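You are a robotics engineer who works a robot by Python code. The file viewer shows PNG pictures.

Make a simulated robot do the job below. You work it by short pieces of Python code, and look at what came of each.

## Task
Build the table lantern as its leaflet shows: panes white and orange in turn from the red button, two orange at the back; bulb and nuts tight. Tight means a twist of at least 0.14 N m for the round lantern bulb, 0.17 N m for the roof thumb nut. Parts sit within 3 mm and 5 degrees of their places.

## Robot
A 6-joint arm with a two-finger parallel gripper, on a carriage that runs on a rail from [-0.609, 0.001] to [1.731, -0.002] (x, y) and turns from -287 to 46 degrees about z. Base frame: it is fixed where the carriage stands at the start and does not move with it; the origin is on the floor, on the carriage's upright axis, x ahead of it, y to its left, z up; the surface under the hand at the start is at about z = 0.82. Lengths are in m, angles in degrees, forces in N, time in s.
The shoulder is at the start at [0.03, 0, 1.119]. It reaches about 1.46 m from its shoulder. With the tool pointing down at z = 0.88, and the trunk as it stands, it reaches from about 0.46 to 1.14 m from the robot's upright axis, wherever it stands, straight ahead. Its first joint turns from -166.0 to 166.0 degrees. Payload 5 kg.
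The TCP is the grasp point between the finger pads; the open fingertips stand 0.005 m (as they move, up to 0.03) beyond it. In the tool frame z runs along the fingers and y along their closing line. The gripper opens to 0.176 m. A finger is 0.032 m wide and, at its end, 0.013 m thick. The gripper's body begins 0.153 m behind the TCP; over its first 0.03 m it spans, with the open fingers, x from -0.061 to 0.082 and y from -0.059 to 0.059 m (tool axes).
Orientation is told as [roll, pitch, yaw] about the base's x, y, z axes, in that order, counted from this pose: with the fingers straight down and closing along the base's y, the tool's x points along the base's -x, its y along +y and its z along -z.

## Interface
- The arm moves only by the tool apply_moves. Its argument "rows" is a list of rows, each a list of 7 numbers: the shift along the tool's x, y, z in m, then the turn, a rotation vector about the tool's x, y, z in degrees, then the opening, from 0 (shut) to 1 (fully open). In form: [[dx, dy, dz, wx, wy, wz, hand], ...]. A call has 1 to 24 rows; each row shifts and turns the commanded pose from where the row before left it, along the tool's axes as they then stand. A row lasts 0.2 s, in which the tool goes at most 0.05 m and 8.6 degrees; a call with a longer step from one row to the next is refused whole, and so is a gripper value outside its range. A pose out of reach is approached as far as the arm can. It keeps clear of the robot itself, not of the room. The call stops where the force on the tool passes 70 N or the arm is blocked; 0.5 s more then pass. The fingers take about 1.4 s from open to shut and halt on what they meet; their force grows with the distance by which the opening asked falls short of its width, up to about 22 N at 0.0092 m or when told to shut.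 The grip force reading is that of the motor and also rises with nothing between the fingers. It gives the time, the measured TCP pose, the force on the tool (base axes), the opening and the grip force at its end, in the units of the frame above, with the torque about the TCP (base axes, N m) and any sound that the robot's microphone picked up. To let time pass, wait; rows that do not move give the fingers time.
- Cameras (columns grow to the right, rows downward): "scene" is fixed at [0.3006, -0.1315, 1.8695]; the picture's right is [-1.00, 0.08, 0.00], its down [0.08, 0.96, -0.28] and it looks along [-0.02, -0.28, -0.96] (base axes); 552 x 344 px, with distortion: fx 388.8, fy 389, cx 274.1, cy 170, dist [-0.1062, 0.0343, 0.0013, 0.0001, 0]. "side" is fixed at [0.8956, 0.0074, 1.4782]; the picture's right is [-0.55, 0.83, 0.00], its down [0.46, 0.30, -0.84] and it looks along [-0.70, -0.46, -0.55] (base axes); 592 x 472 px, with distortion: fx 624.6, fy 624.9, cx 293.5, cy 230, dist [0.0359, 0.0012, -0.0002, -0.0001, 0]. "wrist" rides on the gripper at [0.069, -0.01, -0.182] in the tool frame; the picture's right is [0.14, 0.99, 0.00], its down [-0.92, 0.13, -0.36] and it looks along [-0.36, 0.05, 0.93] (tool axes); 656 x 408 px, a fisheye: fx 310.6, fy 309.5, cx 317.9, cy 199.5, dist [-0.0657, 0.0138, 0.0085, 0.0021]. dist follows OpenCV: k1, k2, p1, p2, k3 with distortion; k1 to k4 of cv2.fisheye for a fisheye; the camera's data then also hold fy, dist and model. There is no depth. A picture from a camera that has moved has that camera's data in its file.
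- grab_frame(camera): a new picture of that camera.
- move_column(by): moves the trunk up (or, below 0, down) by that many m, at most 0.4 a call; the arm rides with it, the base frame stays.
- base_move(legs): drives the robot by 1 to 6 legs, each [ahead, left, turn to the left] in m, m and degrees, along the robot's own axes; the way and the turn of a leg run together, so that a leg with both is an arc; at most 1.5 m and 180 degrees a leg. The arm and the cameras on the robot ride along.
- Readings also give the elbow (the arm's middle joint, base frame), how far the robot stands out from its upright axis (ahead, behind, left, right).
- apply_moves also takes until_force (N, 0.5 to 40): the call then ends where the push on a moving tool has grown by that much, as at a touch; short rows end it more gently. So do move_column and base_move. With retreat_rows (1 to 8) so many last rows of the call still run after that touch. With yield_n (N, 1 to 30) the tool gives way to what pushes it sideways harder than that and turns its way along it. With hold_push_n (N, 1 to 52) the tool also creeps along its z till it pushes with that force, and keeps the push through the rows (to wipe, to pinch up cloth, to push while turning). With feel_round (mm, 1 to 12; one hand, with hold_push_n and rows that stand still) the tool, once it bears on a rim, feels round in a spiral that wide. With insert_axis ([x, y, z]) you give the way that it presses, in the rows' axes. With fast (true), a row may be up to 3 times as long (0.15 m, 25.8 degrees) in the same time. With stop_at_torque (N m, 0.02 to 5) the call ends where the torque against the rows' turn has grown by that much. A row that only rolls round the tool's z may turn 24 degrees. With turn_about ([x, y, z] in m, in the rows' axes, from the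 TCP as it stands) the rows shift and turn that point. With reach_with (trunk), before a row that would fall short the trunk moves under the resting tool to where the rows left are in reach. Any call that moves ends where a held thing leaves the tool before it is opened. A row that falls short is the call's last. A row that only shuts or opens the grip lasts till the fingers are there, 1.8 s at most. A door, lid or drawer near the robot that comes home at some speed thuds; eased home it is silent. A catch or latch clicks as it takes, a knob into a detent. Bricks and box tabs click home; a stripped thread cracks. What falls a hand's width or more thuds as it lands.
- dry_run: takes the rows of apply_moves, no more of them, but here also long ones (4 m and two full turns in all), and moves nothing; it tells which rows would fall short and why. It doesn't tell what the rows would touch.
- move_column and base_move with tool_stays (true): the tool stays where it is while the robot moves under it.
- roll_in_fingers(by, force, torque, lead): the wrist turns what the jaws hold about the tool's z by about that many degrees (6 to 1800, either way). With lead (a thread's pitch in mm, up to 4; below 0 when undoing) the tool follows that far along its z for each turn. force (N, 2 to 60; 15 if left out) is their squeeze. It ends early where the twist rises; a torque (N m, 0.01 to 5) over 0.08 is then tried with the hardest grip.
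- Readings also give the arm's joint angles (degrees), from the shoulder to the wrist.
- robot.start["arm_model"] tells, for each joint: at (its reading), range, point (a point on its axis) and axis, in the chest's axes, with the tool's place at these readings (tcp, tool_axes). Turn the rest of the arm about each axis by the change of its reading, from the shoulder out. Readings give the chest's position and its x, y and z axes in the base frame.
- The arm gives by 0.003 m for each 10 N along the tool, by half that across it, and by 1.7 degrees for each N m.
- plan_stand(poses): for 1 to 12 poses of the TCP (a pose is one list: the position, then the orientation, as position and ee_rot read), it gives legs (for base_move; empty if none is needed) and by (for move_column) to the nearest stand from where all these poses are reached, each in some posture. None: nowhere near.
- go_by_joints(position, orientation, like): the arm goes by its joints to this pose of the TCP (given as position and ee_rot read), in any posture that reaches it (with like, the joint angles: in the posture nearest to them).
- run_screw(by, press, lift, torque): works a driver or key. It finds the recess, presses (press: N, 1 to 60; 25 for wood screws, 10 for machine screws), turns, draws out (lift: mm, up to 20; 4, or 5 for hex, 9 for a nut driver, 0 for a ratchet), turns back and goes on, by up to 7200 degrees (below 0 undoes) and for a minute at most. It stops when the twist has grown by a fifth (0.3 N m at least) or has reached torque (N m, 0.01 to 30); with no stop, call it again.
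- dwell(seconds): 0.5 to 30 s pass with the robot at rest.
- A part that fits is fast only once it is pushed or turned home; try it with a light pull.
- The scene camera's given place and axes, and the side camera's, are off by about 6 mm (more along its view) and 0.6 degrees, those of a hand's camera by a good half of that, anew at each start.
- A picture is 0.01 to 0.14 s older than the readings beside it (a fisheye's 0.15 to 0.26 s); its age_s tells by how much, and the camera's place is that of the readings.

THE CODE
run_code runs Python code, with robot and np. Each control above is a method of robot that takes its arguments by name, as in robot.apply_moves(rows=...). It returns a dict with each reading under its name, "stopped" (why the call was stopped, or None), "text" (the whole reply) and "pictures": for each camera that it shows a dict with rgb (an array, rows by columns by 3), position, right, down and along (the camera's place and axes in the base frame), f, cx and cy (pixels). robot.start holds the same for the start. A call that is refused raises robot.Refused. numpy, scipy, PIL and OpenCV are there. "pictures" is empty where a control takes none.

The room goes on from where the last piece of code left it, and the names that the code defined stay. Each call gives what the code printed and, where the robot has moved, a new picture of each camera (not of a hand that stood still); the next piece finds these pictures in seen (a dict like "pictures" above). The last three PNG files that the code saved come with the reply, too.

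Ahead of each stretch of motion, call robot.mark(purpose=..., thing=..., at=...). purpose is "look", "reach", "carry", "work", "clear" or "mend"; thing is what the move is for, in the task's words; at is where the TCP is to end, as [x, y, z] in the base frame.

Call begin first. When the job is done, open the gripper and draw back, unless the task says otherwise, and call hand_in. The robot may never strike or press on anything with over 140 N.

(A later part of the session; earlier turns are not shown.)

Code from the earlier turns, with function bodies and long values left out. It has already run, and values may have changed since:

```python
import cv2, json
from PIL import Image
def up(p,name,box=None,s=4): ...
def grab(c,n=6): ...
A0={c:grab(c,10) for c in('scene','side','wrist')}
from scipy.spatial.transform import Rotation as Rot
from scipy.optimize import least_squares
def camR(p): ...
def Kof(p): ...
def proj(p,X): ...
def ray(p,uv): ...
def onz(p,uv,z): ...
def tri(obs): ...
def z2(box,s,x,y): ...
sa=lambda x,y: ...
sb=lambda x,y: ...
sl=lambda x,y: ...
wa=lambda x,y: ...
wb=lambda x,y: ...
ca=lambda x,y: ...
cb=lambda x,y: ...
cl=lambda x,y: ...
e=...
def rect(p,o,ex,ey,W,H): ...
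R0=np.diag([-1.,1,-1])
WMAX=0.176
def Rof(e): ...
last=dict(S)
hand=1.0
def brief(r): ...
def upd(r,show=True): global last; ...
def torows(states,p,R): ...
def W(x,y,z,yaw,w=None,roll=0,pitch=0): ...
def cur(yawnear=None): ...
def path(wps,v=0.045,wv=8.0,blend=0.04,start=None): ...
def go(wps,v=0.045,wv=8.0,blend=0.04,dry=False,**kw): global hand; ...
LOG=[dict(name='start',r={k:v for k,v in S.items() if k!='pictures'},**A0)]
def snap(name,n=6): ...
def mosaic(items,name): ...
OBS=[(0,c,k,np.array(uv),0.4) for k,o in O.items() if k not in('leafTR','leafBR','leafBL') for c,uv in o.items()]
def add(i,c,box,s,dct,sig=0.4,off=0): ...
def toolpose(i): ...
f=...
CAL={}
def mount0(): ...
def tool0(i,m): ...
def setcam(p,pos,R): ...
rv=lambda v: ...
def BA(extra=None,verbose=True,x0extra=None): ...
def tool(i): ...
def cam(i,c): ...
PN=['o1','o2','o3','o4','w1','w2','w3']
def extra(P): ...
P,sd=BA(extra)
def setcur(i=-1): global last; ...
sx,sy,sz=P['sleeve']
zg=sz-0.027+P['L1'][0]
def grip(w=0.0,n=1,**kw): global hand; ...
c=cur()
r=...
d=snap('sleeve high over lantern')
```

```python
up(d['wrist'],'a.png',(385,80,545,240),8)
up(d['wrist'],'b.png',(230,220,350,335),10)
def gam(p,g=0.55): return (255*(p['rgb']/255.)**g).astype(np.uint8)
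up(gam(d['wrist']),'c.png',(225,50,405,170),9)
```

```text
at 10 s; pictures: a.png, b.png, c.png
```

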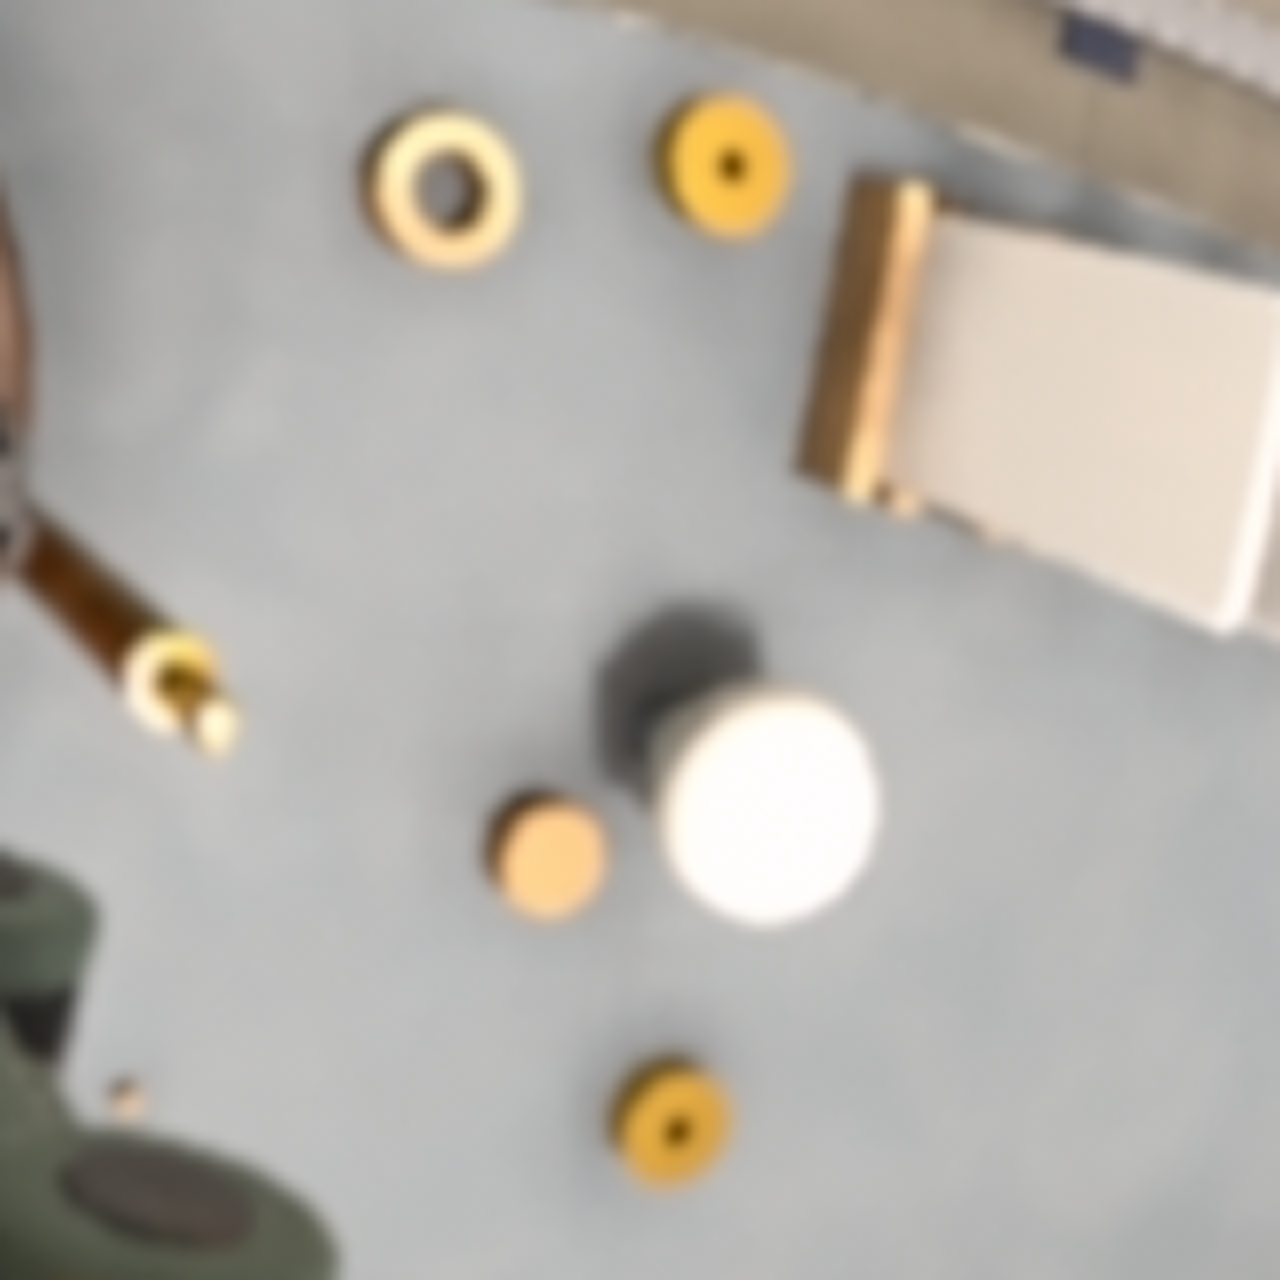

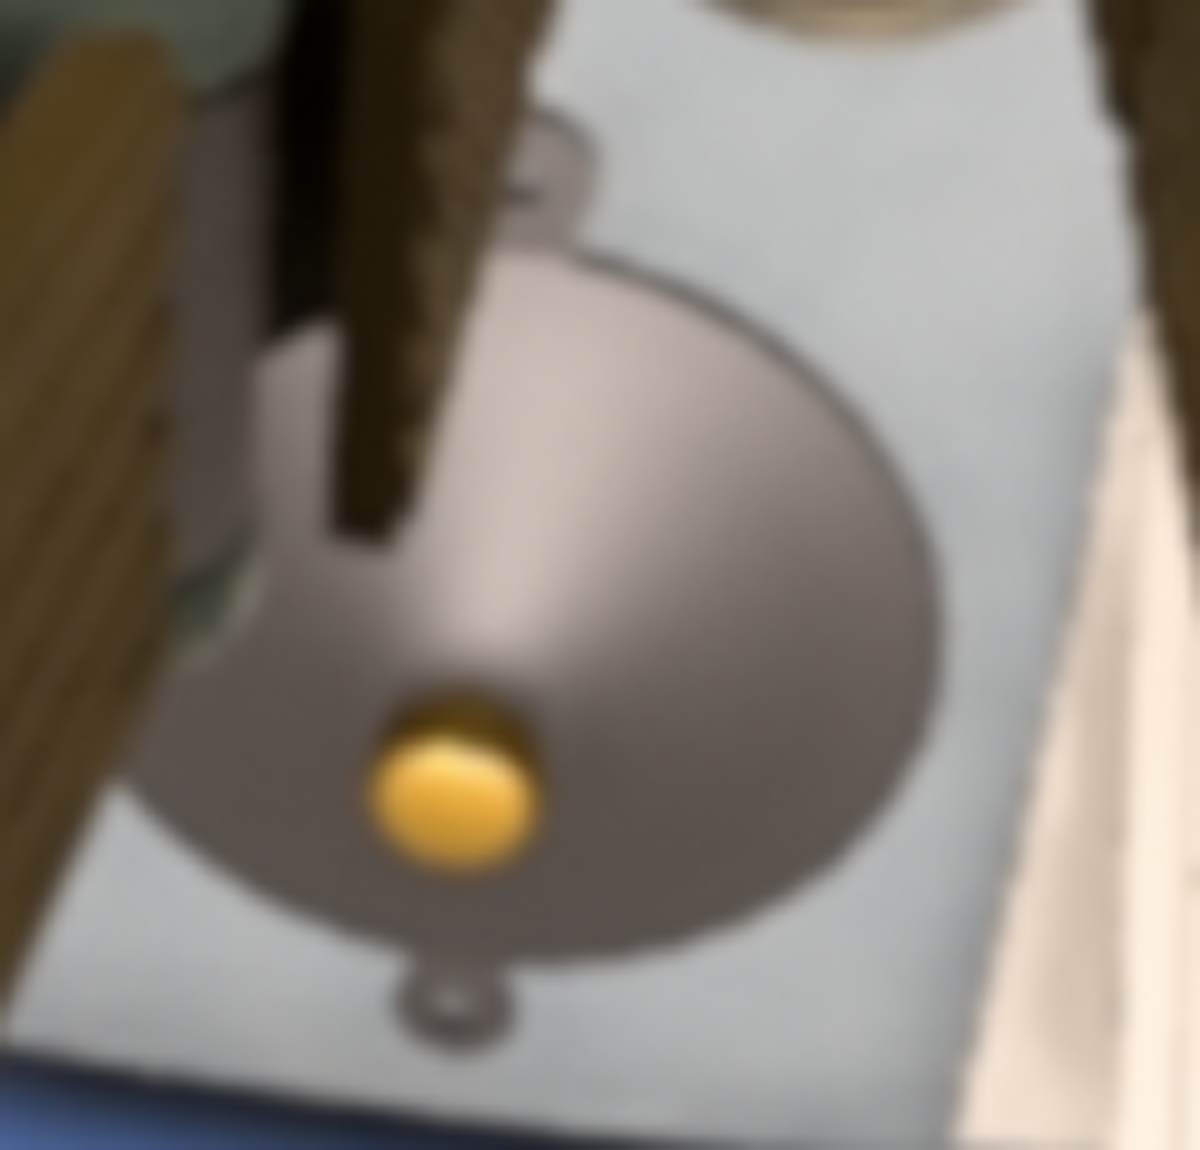

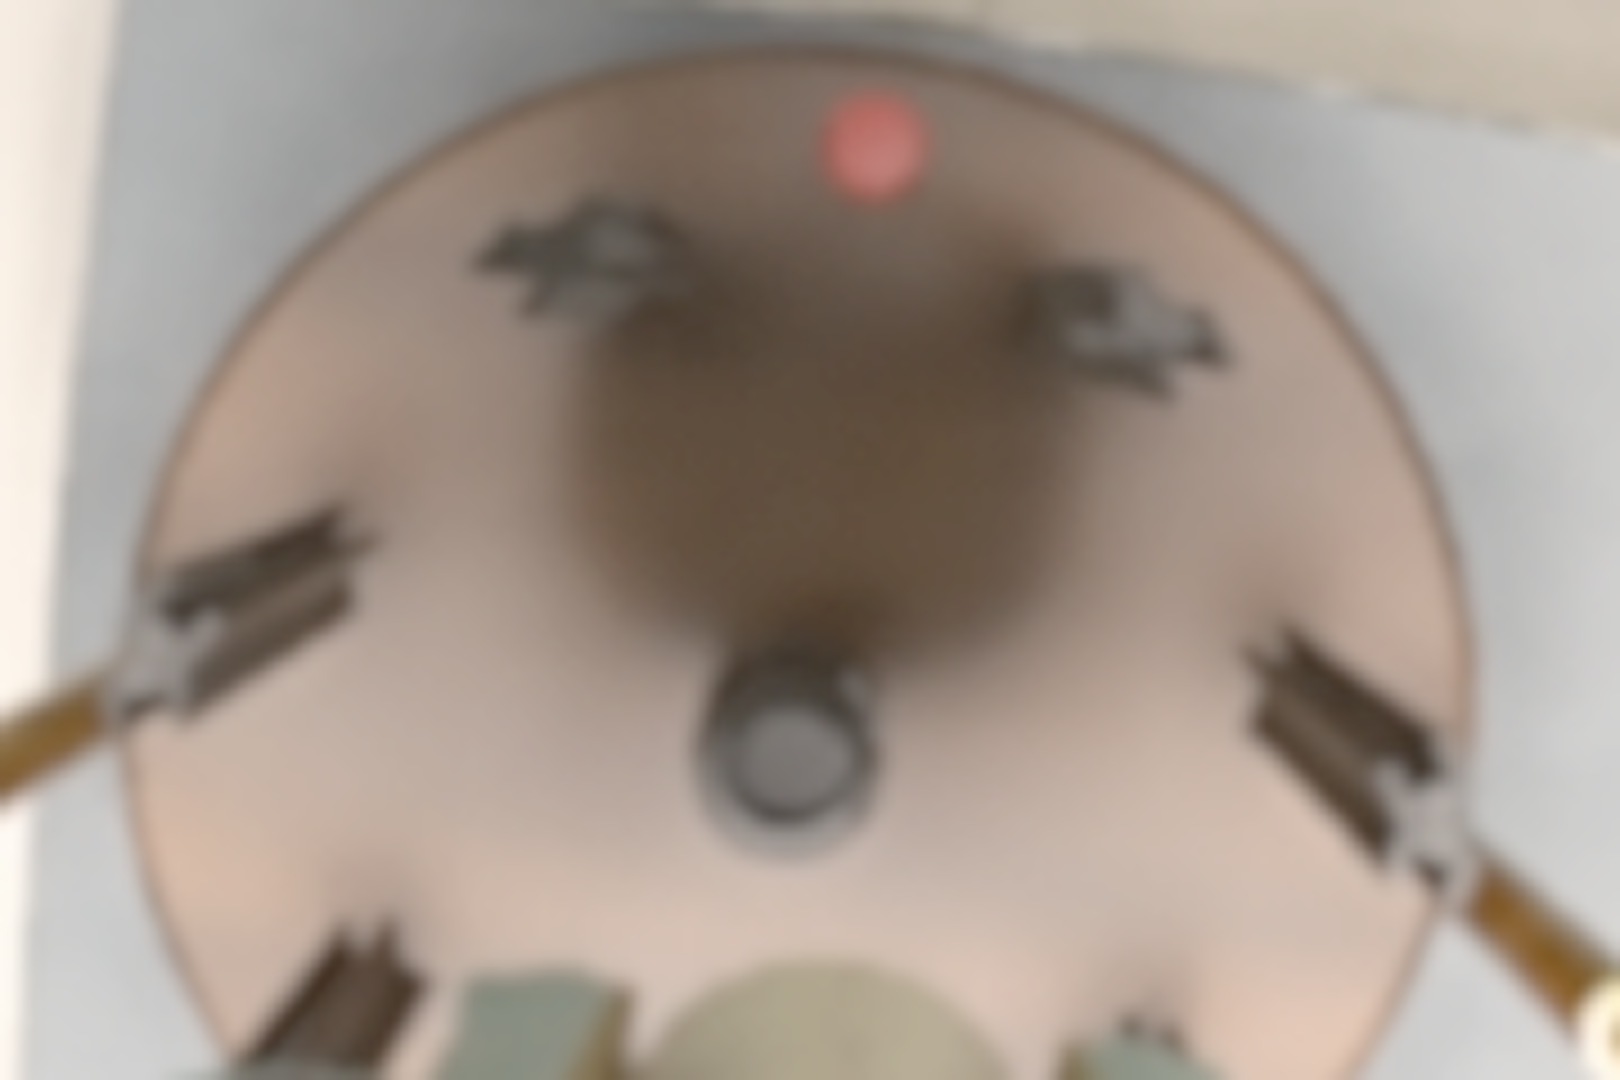

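```python
add(3,'wrist',(385,80),8,dict(ring=(450,191),nutB=(733,166),nutA=(678,1131),pin2=(128,1103),bulb=(766,809),rod1sh=(175,682),rod1tip=(218,728),peg=(552,860)))
add(0,'wrist',(280,0),6,dict(peg=(428,968)))
add(3,'wrist',(230,220),10,dict(knob=(452,806),ear2=(454,1003)))
add(0,'scene',(310,45),12,dict(ear2=(388,184)))
add(3,'wrist',(225,50),9,dict(red=(875,148),sock=(787,768)))
add(3,'wrist',(225,50),9,dict(p0=(1130,326),p6=(578,268),p5=(158,656),p1=(1427,823)),0.7)
add(3,'wrist',(190,30),6,{'rod2sh':(157,661),'rod2tip':(111,685),'matc':(294,95),'F+-':(633,780),'F++':(921,818)})
add(3,'side',(290,40),8,{'F+-':(528,805)})
add(2,'wrist',(0,15),4,dict(nutA=(405,961),pin2=(175,897)))
add(2,'wrist',(0,15),4,dict(o1b=(1508,120),o1a=(1413,716),o2b=(1068,60),o2a=(1007,660),o3b=(676,62),o3a=(642,620),o4b=(388,96),o4a=(374,592),w1b=(181,133),w1a=(186,570)),1.2)
def post(L,i): a=np.radians(L[2]*100+90-360/14-i*360/7); return np.array([L[0]+L[3]*np.cos(a),L[1]+L[3]*np.sin(a),L[4]])
extra0=extra
def extra(P):
    L=P['lan']; a=np.radians(L[2]*100); u=np.array([np.cos(a),np.sin(a)]); out=extra0(P)
    for i in range(7): out.append((P['p%d'%i]-post(L,i))/0.0003)
    out+=[(P['sock'][:2]-L[:2])/0.0002]
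    for k,s in(('rod1',1),('rod2',-1)):
        for e in('sh','tip'): out.append((P[k+e][:2]-L[:2]-s*L[5]*u)/0.0002)
    out.append(np.array([P['rod1sh'][2]-P['rod2sh'][2],P['rod1tip'][2]-P['rod2tip'][2],(P['red'][:2]-L[:2])@u])/0.0002)
    return out
P,sd=BA(extra,x0extra=dict(lan=np.array([0.07,-0.428,0,0.069,0.953,0.089])))
for k in P:
    if k not in('scene','side','wrist'): print(k,P[k],np.round(sd[k]*1e3,1))
def circ(c,r,R=np.eye(3),n=60):
    t=np.linspace(0,2*np.pi,n); return np.array(c)+(R@np.array([r*np.cos(t),r*np.sin(t),0*t])).T
def overlay(p,curves,box,s,name=None,g=0.7):
    a=gam(p,g)[box[1]:box[3],box[0]:box[2]]; a=cv2.resize(np.ascontiguousarray(a),None,fx=s,fy=s,interpolation=cv2.INTER_CUBIC)
    cols=[(0,255,0),(0,255,255),(255,0,255),(255,255,0),(0,80,255)]
    for j,X in enumerate(curves):
        uv=(proj(p,X)-box[:2]+.5)*s-.5
        if len(uv)==1: cv2.drawMarker(a,tuple(int(round(x)) for x in uv[0]),cols[j%5],cv2.MARKER_CROSS,12,1)
        else: cv2.polylines(a,[np.round(uv*16).astype(np.int32)],False,cols[j%5],1,cv2.LINE_AA,4)
    if name: Image.fromarray(a).save(name)
    return a
tp,tR=tool(3); w=cam(3,'wrist')
print(tool(2)[0],tool(2)[1].T@(P['sleeve']-tool(2)[0]))
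o=tool(2)[1].T@(P['sleeve']-tool(2)[0]); o[1]=0
cs=[circ(tp+tR@(o+[0,0,h]),r,tR) for h in(0,0.042) for r in(0.0165,0.013)]+[circ(P['sock'],0.012),circ(P['sock'],0.0075)]
overlay(w,cs,(270,110,370,235),11,'a.png');
overlay(cam(3,'side'),cs,(310,105,385,245),10,'b.png');
```

```text
0 side rms 0.25 []
0 wrist rms 0.25 []
0 scene rms 0.22 []
1 wrist rms 0.37 [('o1a', [0.1, -0.9]), ('o2a', [0.2, -0.8]), ('knob', [-0.9, 1.3])]
1 side rms 0.44 []
3 wrist rms 0.53 [('p0', [1.7, 0.3]), ('p6', [-1.6, -1.6]), ('rod2sh', [-1.0, 0.2])]
3 side rms 0.26 []
2 wrist rms 0.54 [('o1a', [-0.9, 0.5]), ('o2a', [-0.8, 0.9]), ('o3a', [0.3, 0.9]), ('o4a', [0.5, 0.9]), ('w1a', [0.4, 1.2])]
scene [-1.7087 -2.599  -4.5407] [0.2734 0.2217 0.6857] sd [2.9094 2.6002 1.7734] [0.1596 0.1615 0.0844]
side [-0.5857 -2.0067  2.2482] [ 0.2917 -0.3982 -0.2022] sd [1.0259 1.3759 1.9398] [0.1028 0.0893 0.069 ]
wrist [1.275  2.1289 6.4144] [ 0.0103 -0.2125  0.192 ] sd [0.324  0.3036 0.9005] [0.0703 0.0738 0.0593]
fing [0.0157 0.0005] [0.1 0.2]
t0 [ 0.0005  0.0008  0.0004  0.0004 -0.0002 -0.0009] [0.4 0.4 0.4 0.9 0.8 0.8]
t1 [-0.      0.      0.0001 -0.0009  0.0054  0.0022] [0.3 0.3 0.3 0.9 1.7 0.9]
t2 [-0.0001 -0.0005 -0.0002  0.0006 -0.0005 -0.0001] [0.3 0.3 0.4 0.9 0.9 0.8]
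t3 [-0.0003 -0.0002 -0.0002  0.0001 -0.0007 -0.0004] [0.4 0.4 0.4 0.8 0.9 0.8]
L0 [0.0041 0.0003] [0.8 0.3]
L1 [ 0.0293 -0.0001] [0.8 0.2]
L3 [ 0.0284 -0.0001] [1.  0.2]
bulb [ 0.3039 -0.4514  0.878 ] [0.5 0.5 1.1]
ear1 [ 0.0447 -0.5937  0.8317] [1.6 1.3 1.9]
ear2 [ 0.0442 -0.769   0.8341] [1.  4.  4.6]
knob [ 0.0442 -0.6837  0.8752] [0.8 1.2 1.6]
lk [ 0.2155 -0.6234  0.8734] [0.6 0.6 1.3]
matc [-0.0456 -0.3232  0.8261] [0.9 0.7 1.6]
nutA [ 0.3288 -0.5274  0.8429] [0.4 0.5 1. ]
nutB [ 0.289  -0.3448  0.8429] [0.5 0.5 1. ]
o1a [ 0.5389 -0.3933  0.9531] [0.4 0.5 0.9]
o1b [ 0.5387 -0.3432  0.9534] [0.4 0.4 1. ]
o2a [ 0.5049 -0.3931  0.9531] [0.4 0.4 0.9]
o2b [ 0.5045 -0.3431  0.9534] [0.4 0.4 1. ]
o3a [ 0.4707 -0.3932  0.9532] [0.4 0.4 0.9]
o3b [ 0.4705 -0.3431  0.9533] [0.4 0.4 0.9]
o4a [ 0.4365 -0.3934  0.9532] [0.4 0.4 0.9]
o4b [ 0.4367 -0.343   0.9533] [0.4 0.4 0.9]
p0 [ 0.0996 -0.3655  0.9549] [0.5 0.5 1. ]
p1 [ 0.1375 -0.4125  0.9548] [0.4 0.4 1. ]
p2 [ 0.1241 -0.4712  0.9548] [0.5 0.5 1. ]
p3 [ 0.07   -0.4969  0.9549] [0.5 0.5 1. ]
p4 [ 0.0161 -0.4709  0.9548] [0.6 0.6 1. ]
p5 [ 0.0027 -0.4125  0.9549] [0.6 0.5 1. ]
p6 [ 0.0403 -0.3657  0.9549] [0.6 0.5 1. ]
peg [ 0.2857 -0.478   0.8376] [0.8 0.6 2.1]
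pin [ 0.2147 -0.4677  0.8336] [0.6 0.6 1.4]
pin2 [ 0.2147 -0.5383  0.8336] [0.5 0.5 1.1]
red [ 0.07   -0.3438  0.8518] [0.5 0.6 1.2]
ring [ 0.2348 -0.3628  0.8419] [0.5 0.5 1.1]
rod1sh [ 0.1582 -0.4279  0.9732] [0.4 0.4 1. ]
rod1tip [ 0.1582 -0.428   0.9911] [0.4 0.4 1. ]
rod2sh [-0.0179 -0.4278  0.9731] [0.6 0.5 1.1]
rod2tip [-0.018  -0.4278  0.991 ] [0.6 0.5 1. ]
sleeve [ 0.5295 -0.4285  0.8719] [0.5 0.5 1.1]
sock [ 0.07   -0.4278  0.8903] [0.5 0.4 1.3]
w1a [ 0.4026 -0.3934  0.9531] [0.4 0.4 0.9]
w1b [ 0.4026 -0.343   0.9532] [0.4 0.4 0.9]
w2a [ 0.3684 -0.3934  0.9531] [0.4 0.4 0.9]
w2b [ 0.3686 -0.343   0.9531] [0.4 0.4 0.9]
w3a [ 0.3345 -0.3935  0.953 ] [0.4 0.4 0.9]
w3b [ 0.3349 -0.343   0.9532] [0.5 0.5 1. ]
lan [ 0.0701 -0.4279 -0.0003  0.0691  0.9549  0.0881] [0.4 0.4 1.1 0.2 1.  0.3]
[ 0.5312 -0.4279  0.8727] [-0.0006 -0.0017  0.0008]
at 10 s; pictures: a.png, b.png
```

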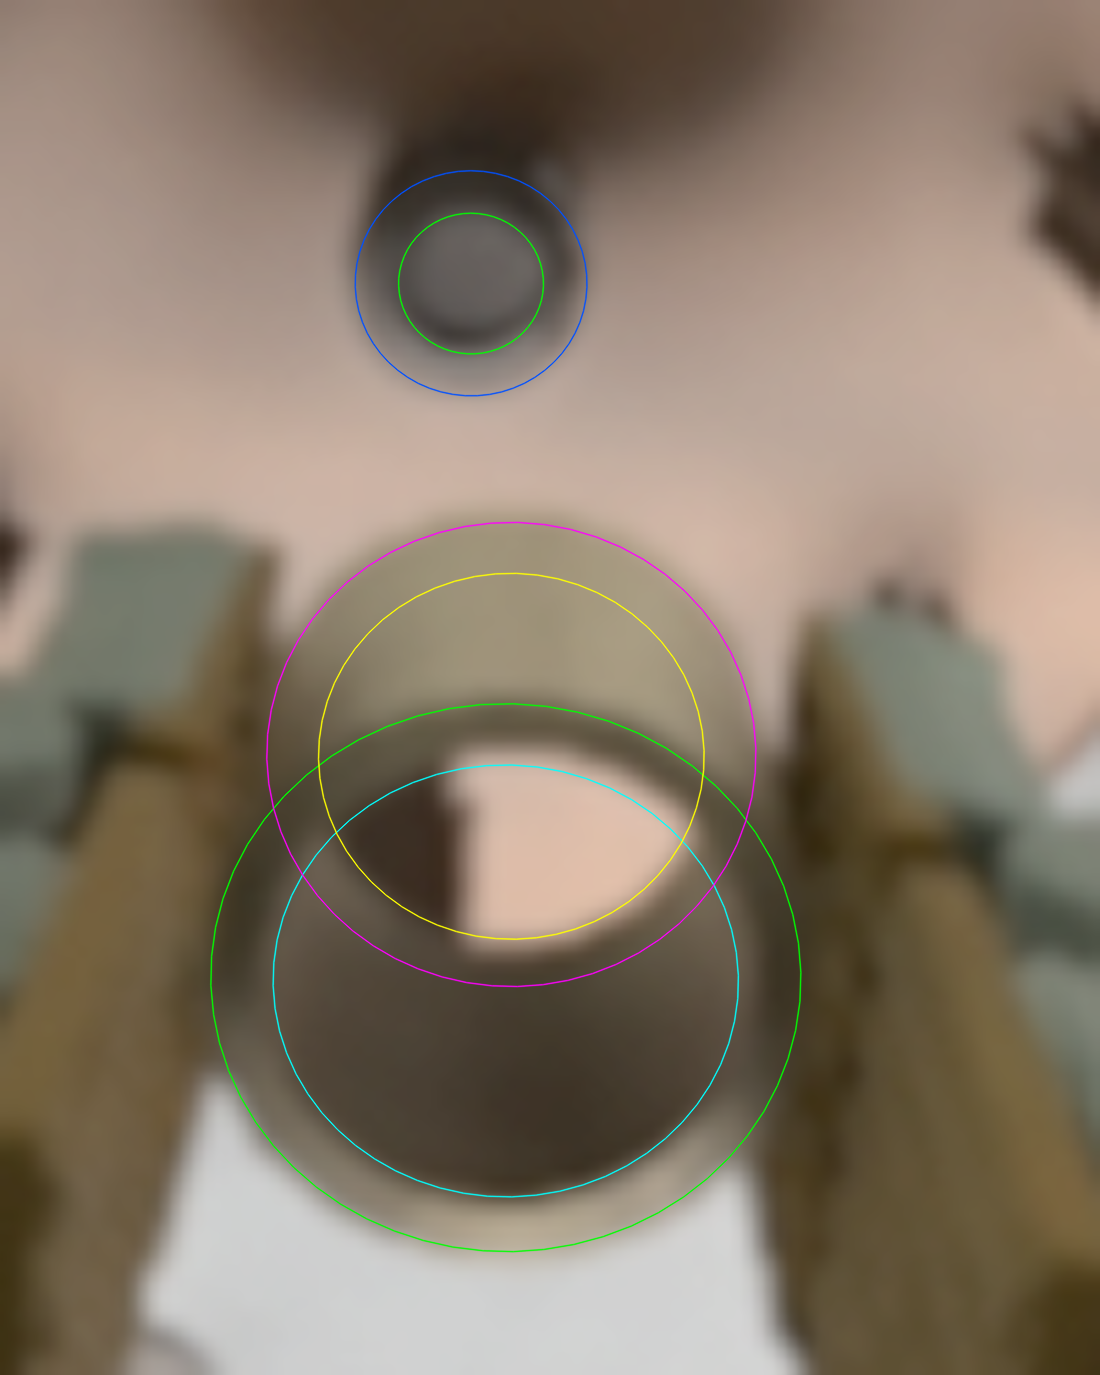

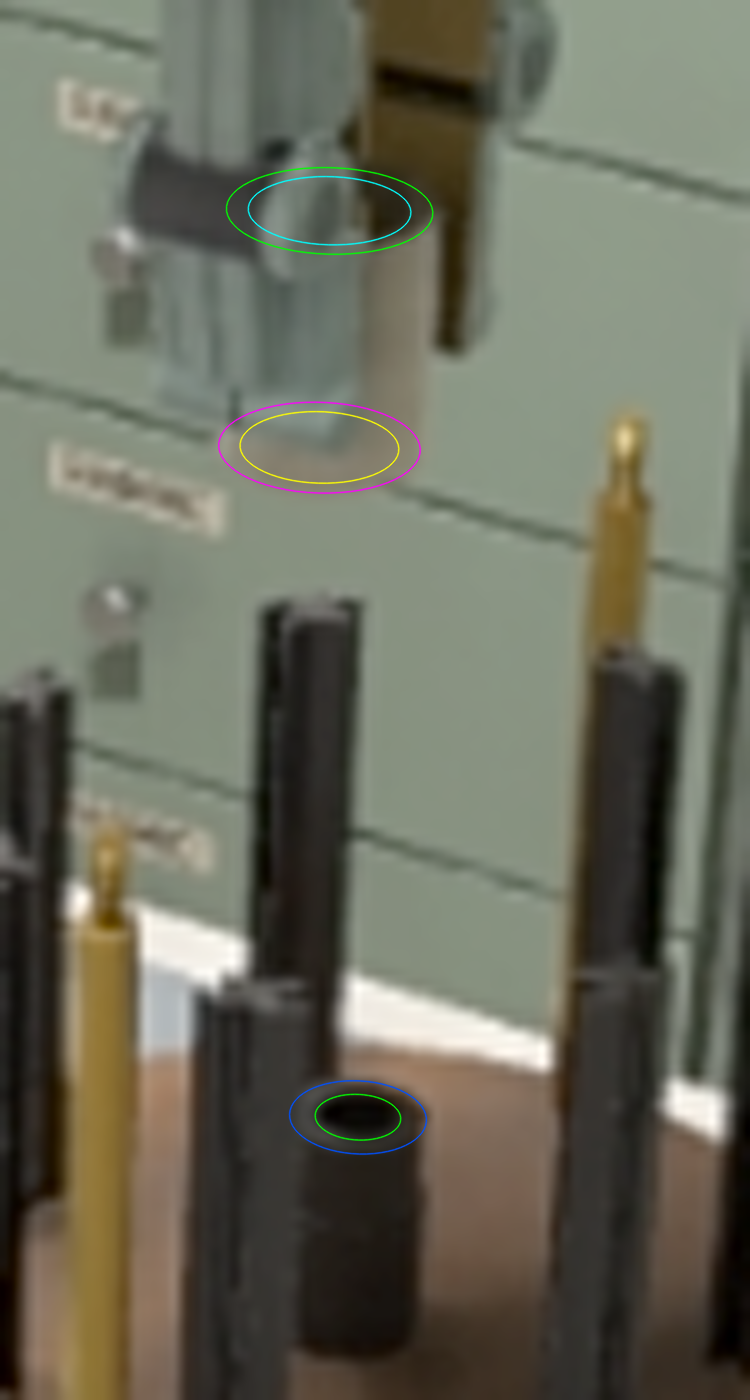

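```python
setcur(3)
LC=P['lan'][:2].copy()
r=go([W(LC[0],LC[1]+0.0003,1.02,-90),W(LC[0],LC[1]+0.0003,0.941,-90)],v=0.03)
d=snap('sleeve hover'); i=len(LOG)-1
tp,tR=tool(i); print(tp,tp+tR@[-0.0003,0,0.044])
def lanmarks(): return [circ(P['rod1sh'],0.005),circ(P['rod2sh'],0.005),circ(P['red'],0.007),circ(P['sock'],0.012),circ(P['sock'],0.0075)]+[P[k][None] for k in ['p%d'%j for j in range(7)]+['rod1tip','rod2tip','nutA','nutB','ring','bulb','pin','pin2']]
cs=lanmarks()+[circ(tp+tR@[-0.0003,0,0.044],0.017,tR)]
overlay(cam(i,'wrist'),cs,(110,60,560,270),4,'a.png');
overlay(cam(i,'side'),cs,(300,150,400,260),10,'b.png');
```

```text
tool [  0.0775  -0.4375   1.0636  -0.3438   0.1345 -90.0322   0.    ]
t 11.9 position=[0.0691, -0.4302, 0.9404] ee_rot=[-0.1, -0.1, -89.9] contact_f=[-0.5, -0.2, -0.2] wrist_tor=[-0.06, -0.04, -0.01] gripper_w=0.0322 grip_forc=21.6 q [52.0, 25.2, 0.0, 131.3, -0.4, 23.5, 38.6] | joints allow a turn about the tool's z of: [130.0, -210.0]
log 4 sleeve hover
[ 0.0696 -0.4292  0.9407] [ 0.0696 -0.4295  0.8967]
at 12 s; pictures: scene, wrist, side, a.png, b.png
```

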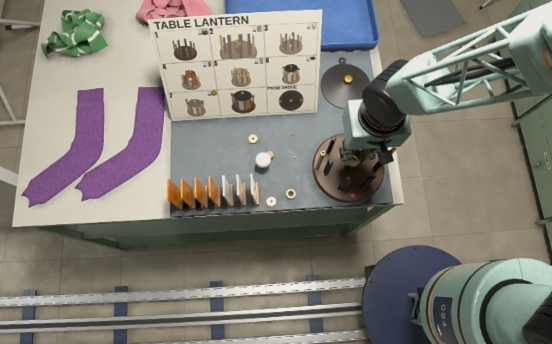

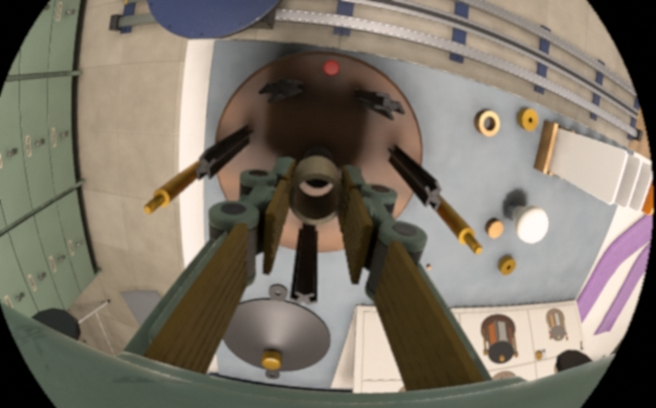

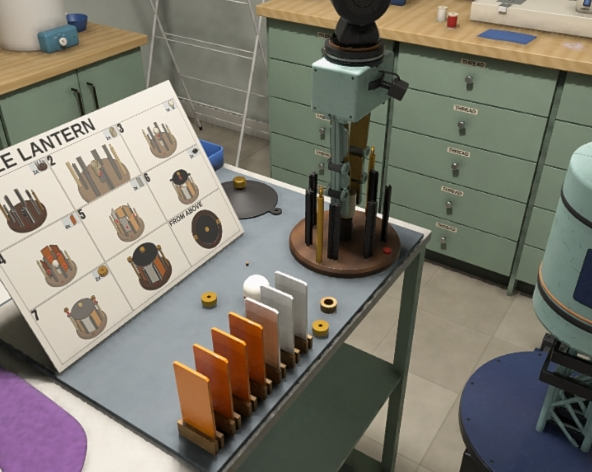

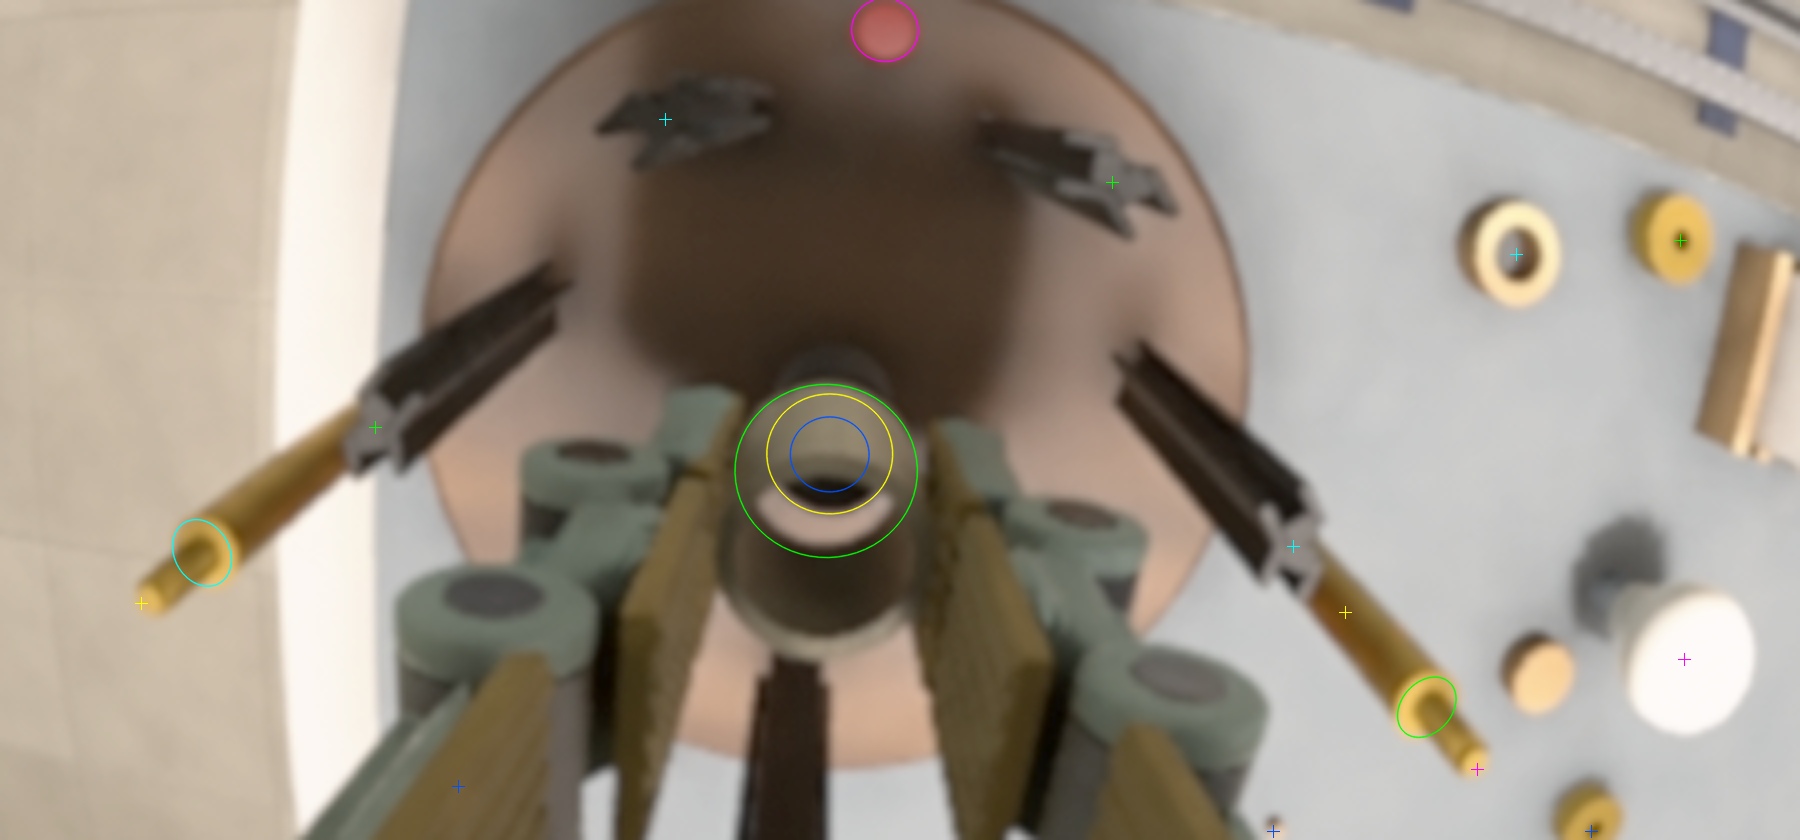

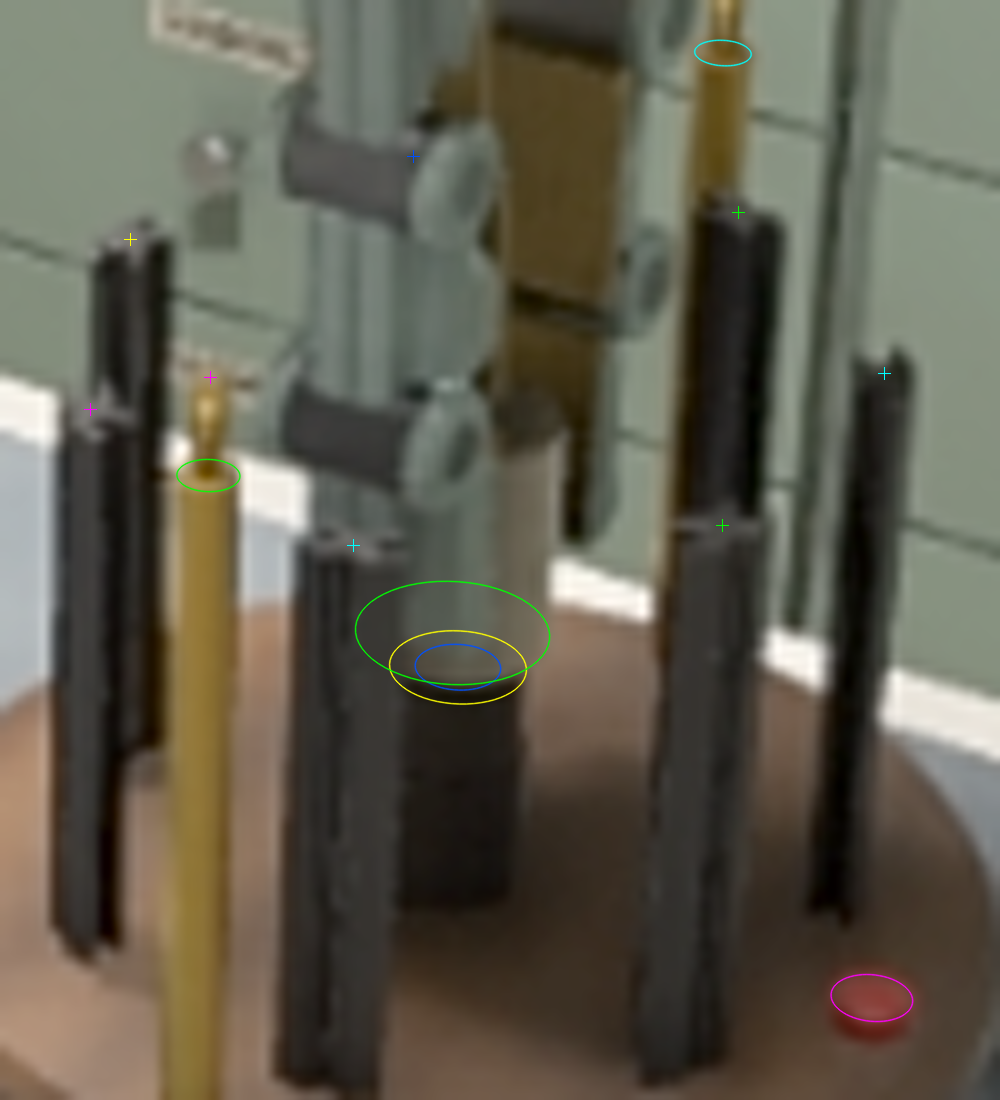

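```python
add(4,'wrist',(110,60),4,dict(red=(885,30),rod1sh=(1425,707),rod2sh=(207,550),ring=(1518,253),nutB=(1680,240),nutA=(1593,830),peg=(1542,679)))
add(4,'wrist',(110,60),4,dict(bulb=(1688,660),p1=(1293,542),p5=(380,427),p0=(1115,181)),0.8)
P,sd=BA(extra); print(P['lan'],P['bulb']); LC=P['lan'][:2].copy()
setcur(4); tp,tR=tool(4); e=np.r_[LC,0]-(tp+tR@[-0.0003,0,0.044]); print(e[:2])
def rel(steps,**kw):
    R=Rof(last['ee_rot'])
    rows=[[*map(float,R.T@np.array(s[:3])),0,0,0,hand] for s in steps]
    return upd(robot.apply_moves(rows=rows,**kw))
r=rel([[e[0],e[1],-0.003]]+[[0,0,-0.004]]*12,until_force=5)
```

```text
Traceback (most recent call last):
  File "code16", line 4, in <module>
    P,sd=BA(extra); print(P['lan'],P['bulb']); LC=P['lan'][:2].copy()
         ~~^^^^^^^
  File "code10", line 58, in BA
    s=least_squares(res,np.concatenate([par[k] for k in keys]),x_scale=1e-3,loss='soft_l1',f_scale=2,max_nfev=15)
  File "code10", line 56, in res
    if extra: out+=extra(P)
                   ~~~~~^^^
  File "code14", line 15, in extra
    L=P['lan']; a=np.radians(L[2]*100); u=np.array([np.cos(a),np.sin(a)]); out=extra0(P)
      ~^^^^^^^
KeyError: 'lan'
at 12 s; pictures: none, as the robot has not moved
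```

```python
def refit(verbose=True):
    global P,sd,LC
    P,sd=BA(extra,verbose,x0extra=dict(lan=CAL['par']['lan'])); LC=P['lan'][:2].copy(); print('lan',P['lan'])
refit(); print(P['bulb'])
setcur(4); tp,tR=tool(4); e=np.r_[LC,0]-(tp+tR@[-0.0003,0,0.044]); print(e[:2])
def rel(steps,**kw):
    R=Rof(last['ee_rot'])
    rows=[[*map(float,R.T@np.array(s[:3])),0,0,0,hand] for s in steps]
    return upd(robot.apply_moves(rows=rows,**kw))
assert np.abs(e[:2]).max()<0.003
r=rel([[e[0],e[1],-0.003]]+[[0,0,-0.004]]*12,until_force=5)
```

```text
0 side rms 0.26 [('rod2tip', [0.1, -0.8])]
0 wrist rms 0.25 []
0 scene rms 0.22 []
1 wrist rms 0.37 [('o1a', [0.1, -0.9]), ('o2a', [0.2, -0.9]), ('knob', [-0.9, 1.3])]
1 side rms 0.42 []
3 wrist rms 0.53 [('rod1sh', [-0.9, 0.0]), ('rod1tip', [-0.9, -0.3]), ('p0', [1.7, 0.3]), ('p6', [-1.5, -1.5])]
3 side rms 0.27 []
2 wrist rms 0.55 [('o1a', [-0.8, 0.5]), ('o2a', [-0.8, 0.9]), ('o3a', [0.3, 0.9]), ('o4a', [0.5, 0.9]), ('w1a', [0.3, 1.2])]
4 wrist rms 0.29 []
scene [-1.9645 -2.6537 -4.9706] [0.2612 0.2036 0.6868] sd [2.9069 2.5833 1.6904] [0.1582 0.1614 0.0796]
side [-1.0826 -2.2058  2.3058] [ 0.2893 -0.4296 -0.1948] sd [0.962  1.3345 1.8721] [0.0998 0.0858 0.0638]
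wrist [0.9168 1.9332 6.504 ] [ 0.0187 -0.2281  0.1823] sd [0.3027 0.2891 0.8901] [0.0662 0.068  0.0538]
lan [ 0.0701 -0.4281 -0.0005  0.069   0.9546  0.088 ]
[ 0.304  -0.4515  0.8781]
tool [  0.0694  -0.4294   0.9408  -0.085   -0.0651 -89.9568   0.    ]
[0.0008 0.0017]
t 13.9 position=[0.0697, -0.4259, 0.9189] ee_rot=[-0.1, -0.1, -89.9] contact_f=[-0.4, -0.3, 0.4] wrist_tor=[-0.02, -0.06, -0.01] gripper_w=0.0322 grip_forc=21.6 q [51.7, 27.1, 0.0, 132.3, -0.5, 20.6, 39.0] | joints allow a turn about the tool's z of: [130.0, -210.0] stopped in row 8: the force on the tool changed by as much as was asked; the commanded pose now lies on the row's line, as far along as the tool got
at 14 s; pictures: scene, wrist, side
```

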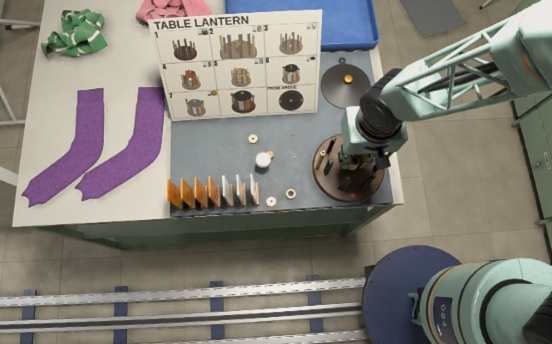

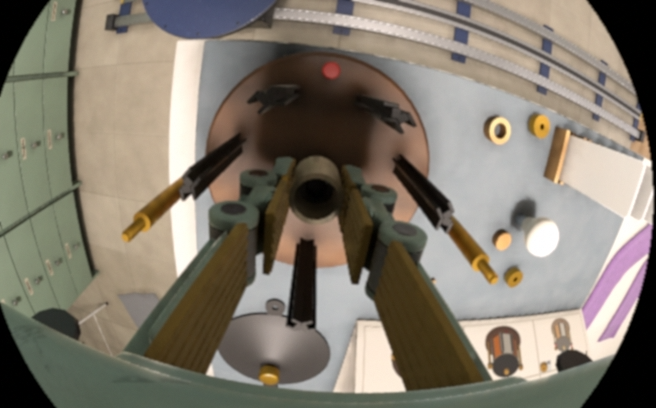

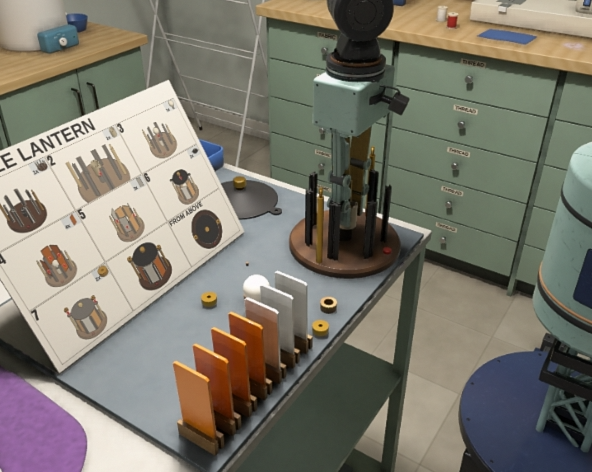

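```python
from scipy.ndimage import map_coordinates, gaussian_filter
def lin(img): return (img/255.)**2.2
def edgefind(img,uv,nrm,rng=2.5,step=0.25):
    ts=np.arange(-rng-.5,rng+.5+1e-6,step)
    pts=uv[:,None,:]+ts[None,:,None]*nrm[:,None,:]
    v=np.stack([map_coordinates(img[...,c],[pts[...,1],pts[...,0]],order=3,mode='nearest') for c in range(img.shape[2])],-1)
    g=np.linalg.norm(v[:,4:]-v[:,:-4],axis=-1); t=ts[2:-2]
    j=g.argmax(1); ok=(j>0)&(j<len(t)-1); j=np.clip(j,1,len(t)-2); ar=np.arange(len(j))
    a,b,c=g[ar,j-1],g[ar,j],g[ar,j+1]
    off=t[j]+step*0.5*(a-c)/np.minimum(a-2*b+c,-1e-9)
    H,Wd=img.shape[:2]; ok&=(uv[:,0]>4)&(uv[:,0]<Wd-5)&(uv[:,1]>4)&(uv[:,1]<H-5)
    return off,b,ok
def cylsil(cp,xy,r,z0,z1,n):
    v=np.array(xy)-cp[:2]; D=np.linalg.norm(v); v/=D; out=[]
    if D<1.5*r: D=1.5*r
    for s in(1,-1):
        q=np.array(xy)-v*r*r/D+s*np.array([-v[1],v[0]])*r*np.sqrt(1-r*r/D/D)
        out.append(np.c_[np.tile(q,(n,1)),np.linspace(z0,z1,n)])
    return out
def normals(uv):
    t=np.gradient(uv,axis=0); t/=np.linalg.norm(t,axis=1)[:,None]+1e-12; return np.c_[-t[:,1],t[:,0]]
def wcam(tp,tR):
    Pp=CAL['par']; m=CAL['m']; return setcam(A0['wrist'],tp+tR@(m[0]+Pp['wrist'][:3]),tR@rv(Pp['wrist'][3:])@m[1])
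def fmask(width):
    c=wcam(np.zeros(3),np.eye(3)); M=np.zeros((408,656),np.uint8)
    for s in(1,-1):
        for (x,y0,y1,z0,z1) in((0.018,-0.001,0.016,-0.01,0.032),(0.022,-0.001,0.03,-0.075,0.003),(0.022,-0.001,0.034,-0.15,-0.05)):
            X=[[a*x,s*(width/2+b),z] for a in(1,-1) for b in(y0,y1) for z in(z0,z1)]
            cv2.fillConvexPoly(M,cv2.convexHull(np.round(proj(c,X)).astype(np.int32)),1)
    return M
d=snap('sleeve at step'); i=len(LOG)-1
print(tool(i)[0],LOG[i]['r']['position'])
for j,nm in((4,'a.png'),(i,'b.png')):
    w=cam(j,'wrist')
    cs=[circ([*LC,0.845],0.099,n=200),circ(P['red'],0.007)]+cylsil(w['position'],P['rod1sh'][:2],0.005,0.85,0.973,20)+cylsil(w['position'],P['rod2sh'][:2],0.005,0.85,0.973,20)+lanmarks()
    overlay(w,cs,(110,40,560,335),4,nm)
```

```text
log 5 sleeve at step
[ 0.07   -0.4249  0.9192] [0.0697, -0.4259, 0.9189]
at 14 s; pictures: a.png, b.png
```

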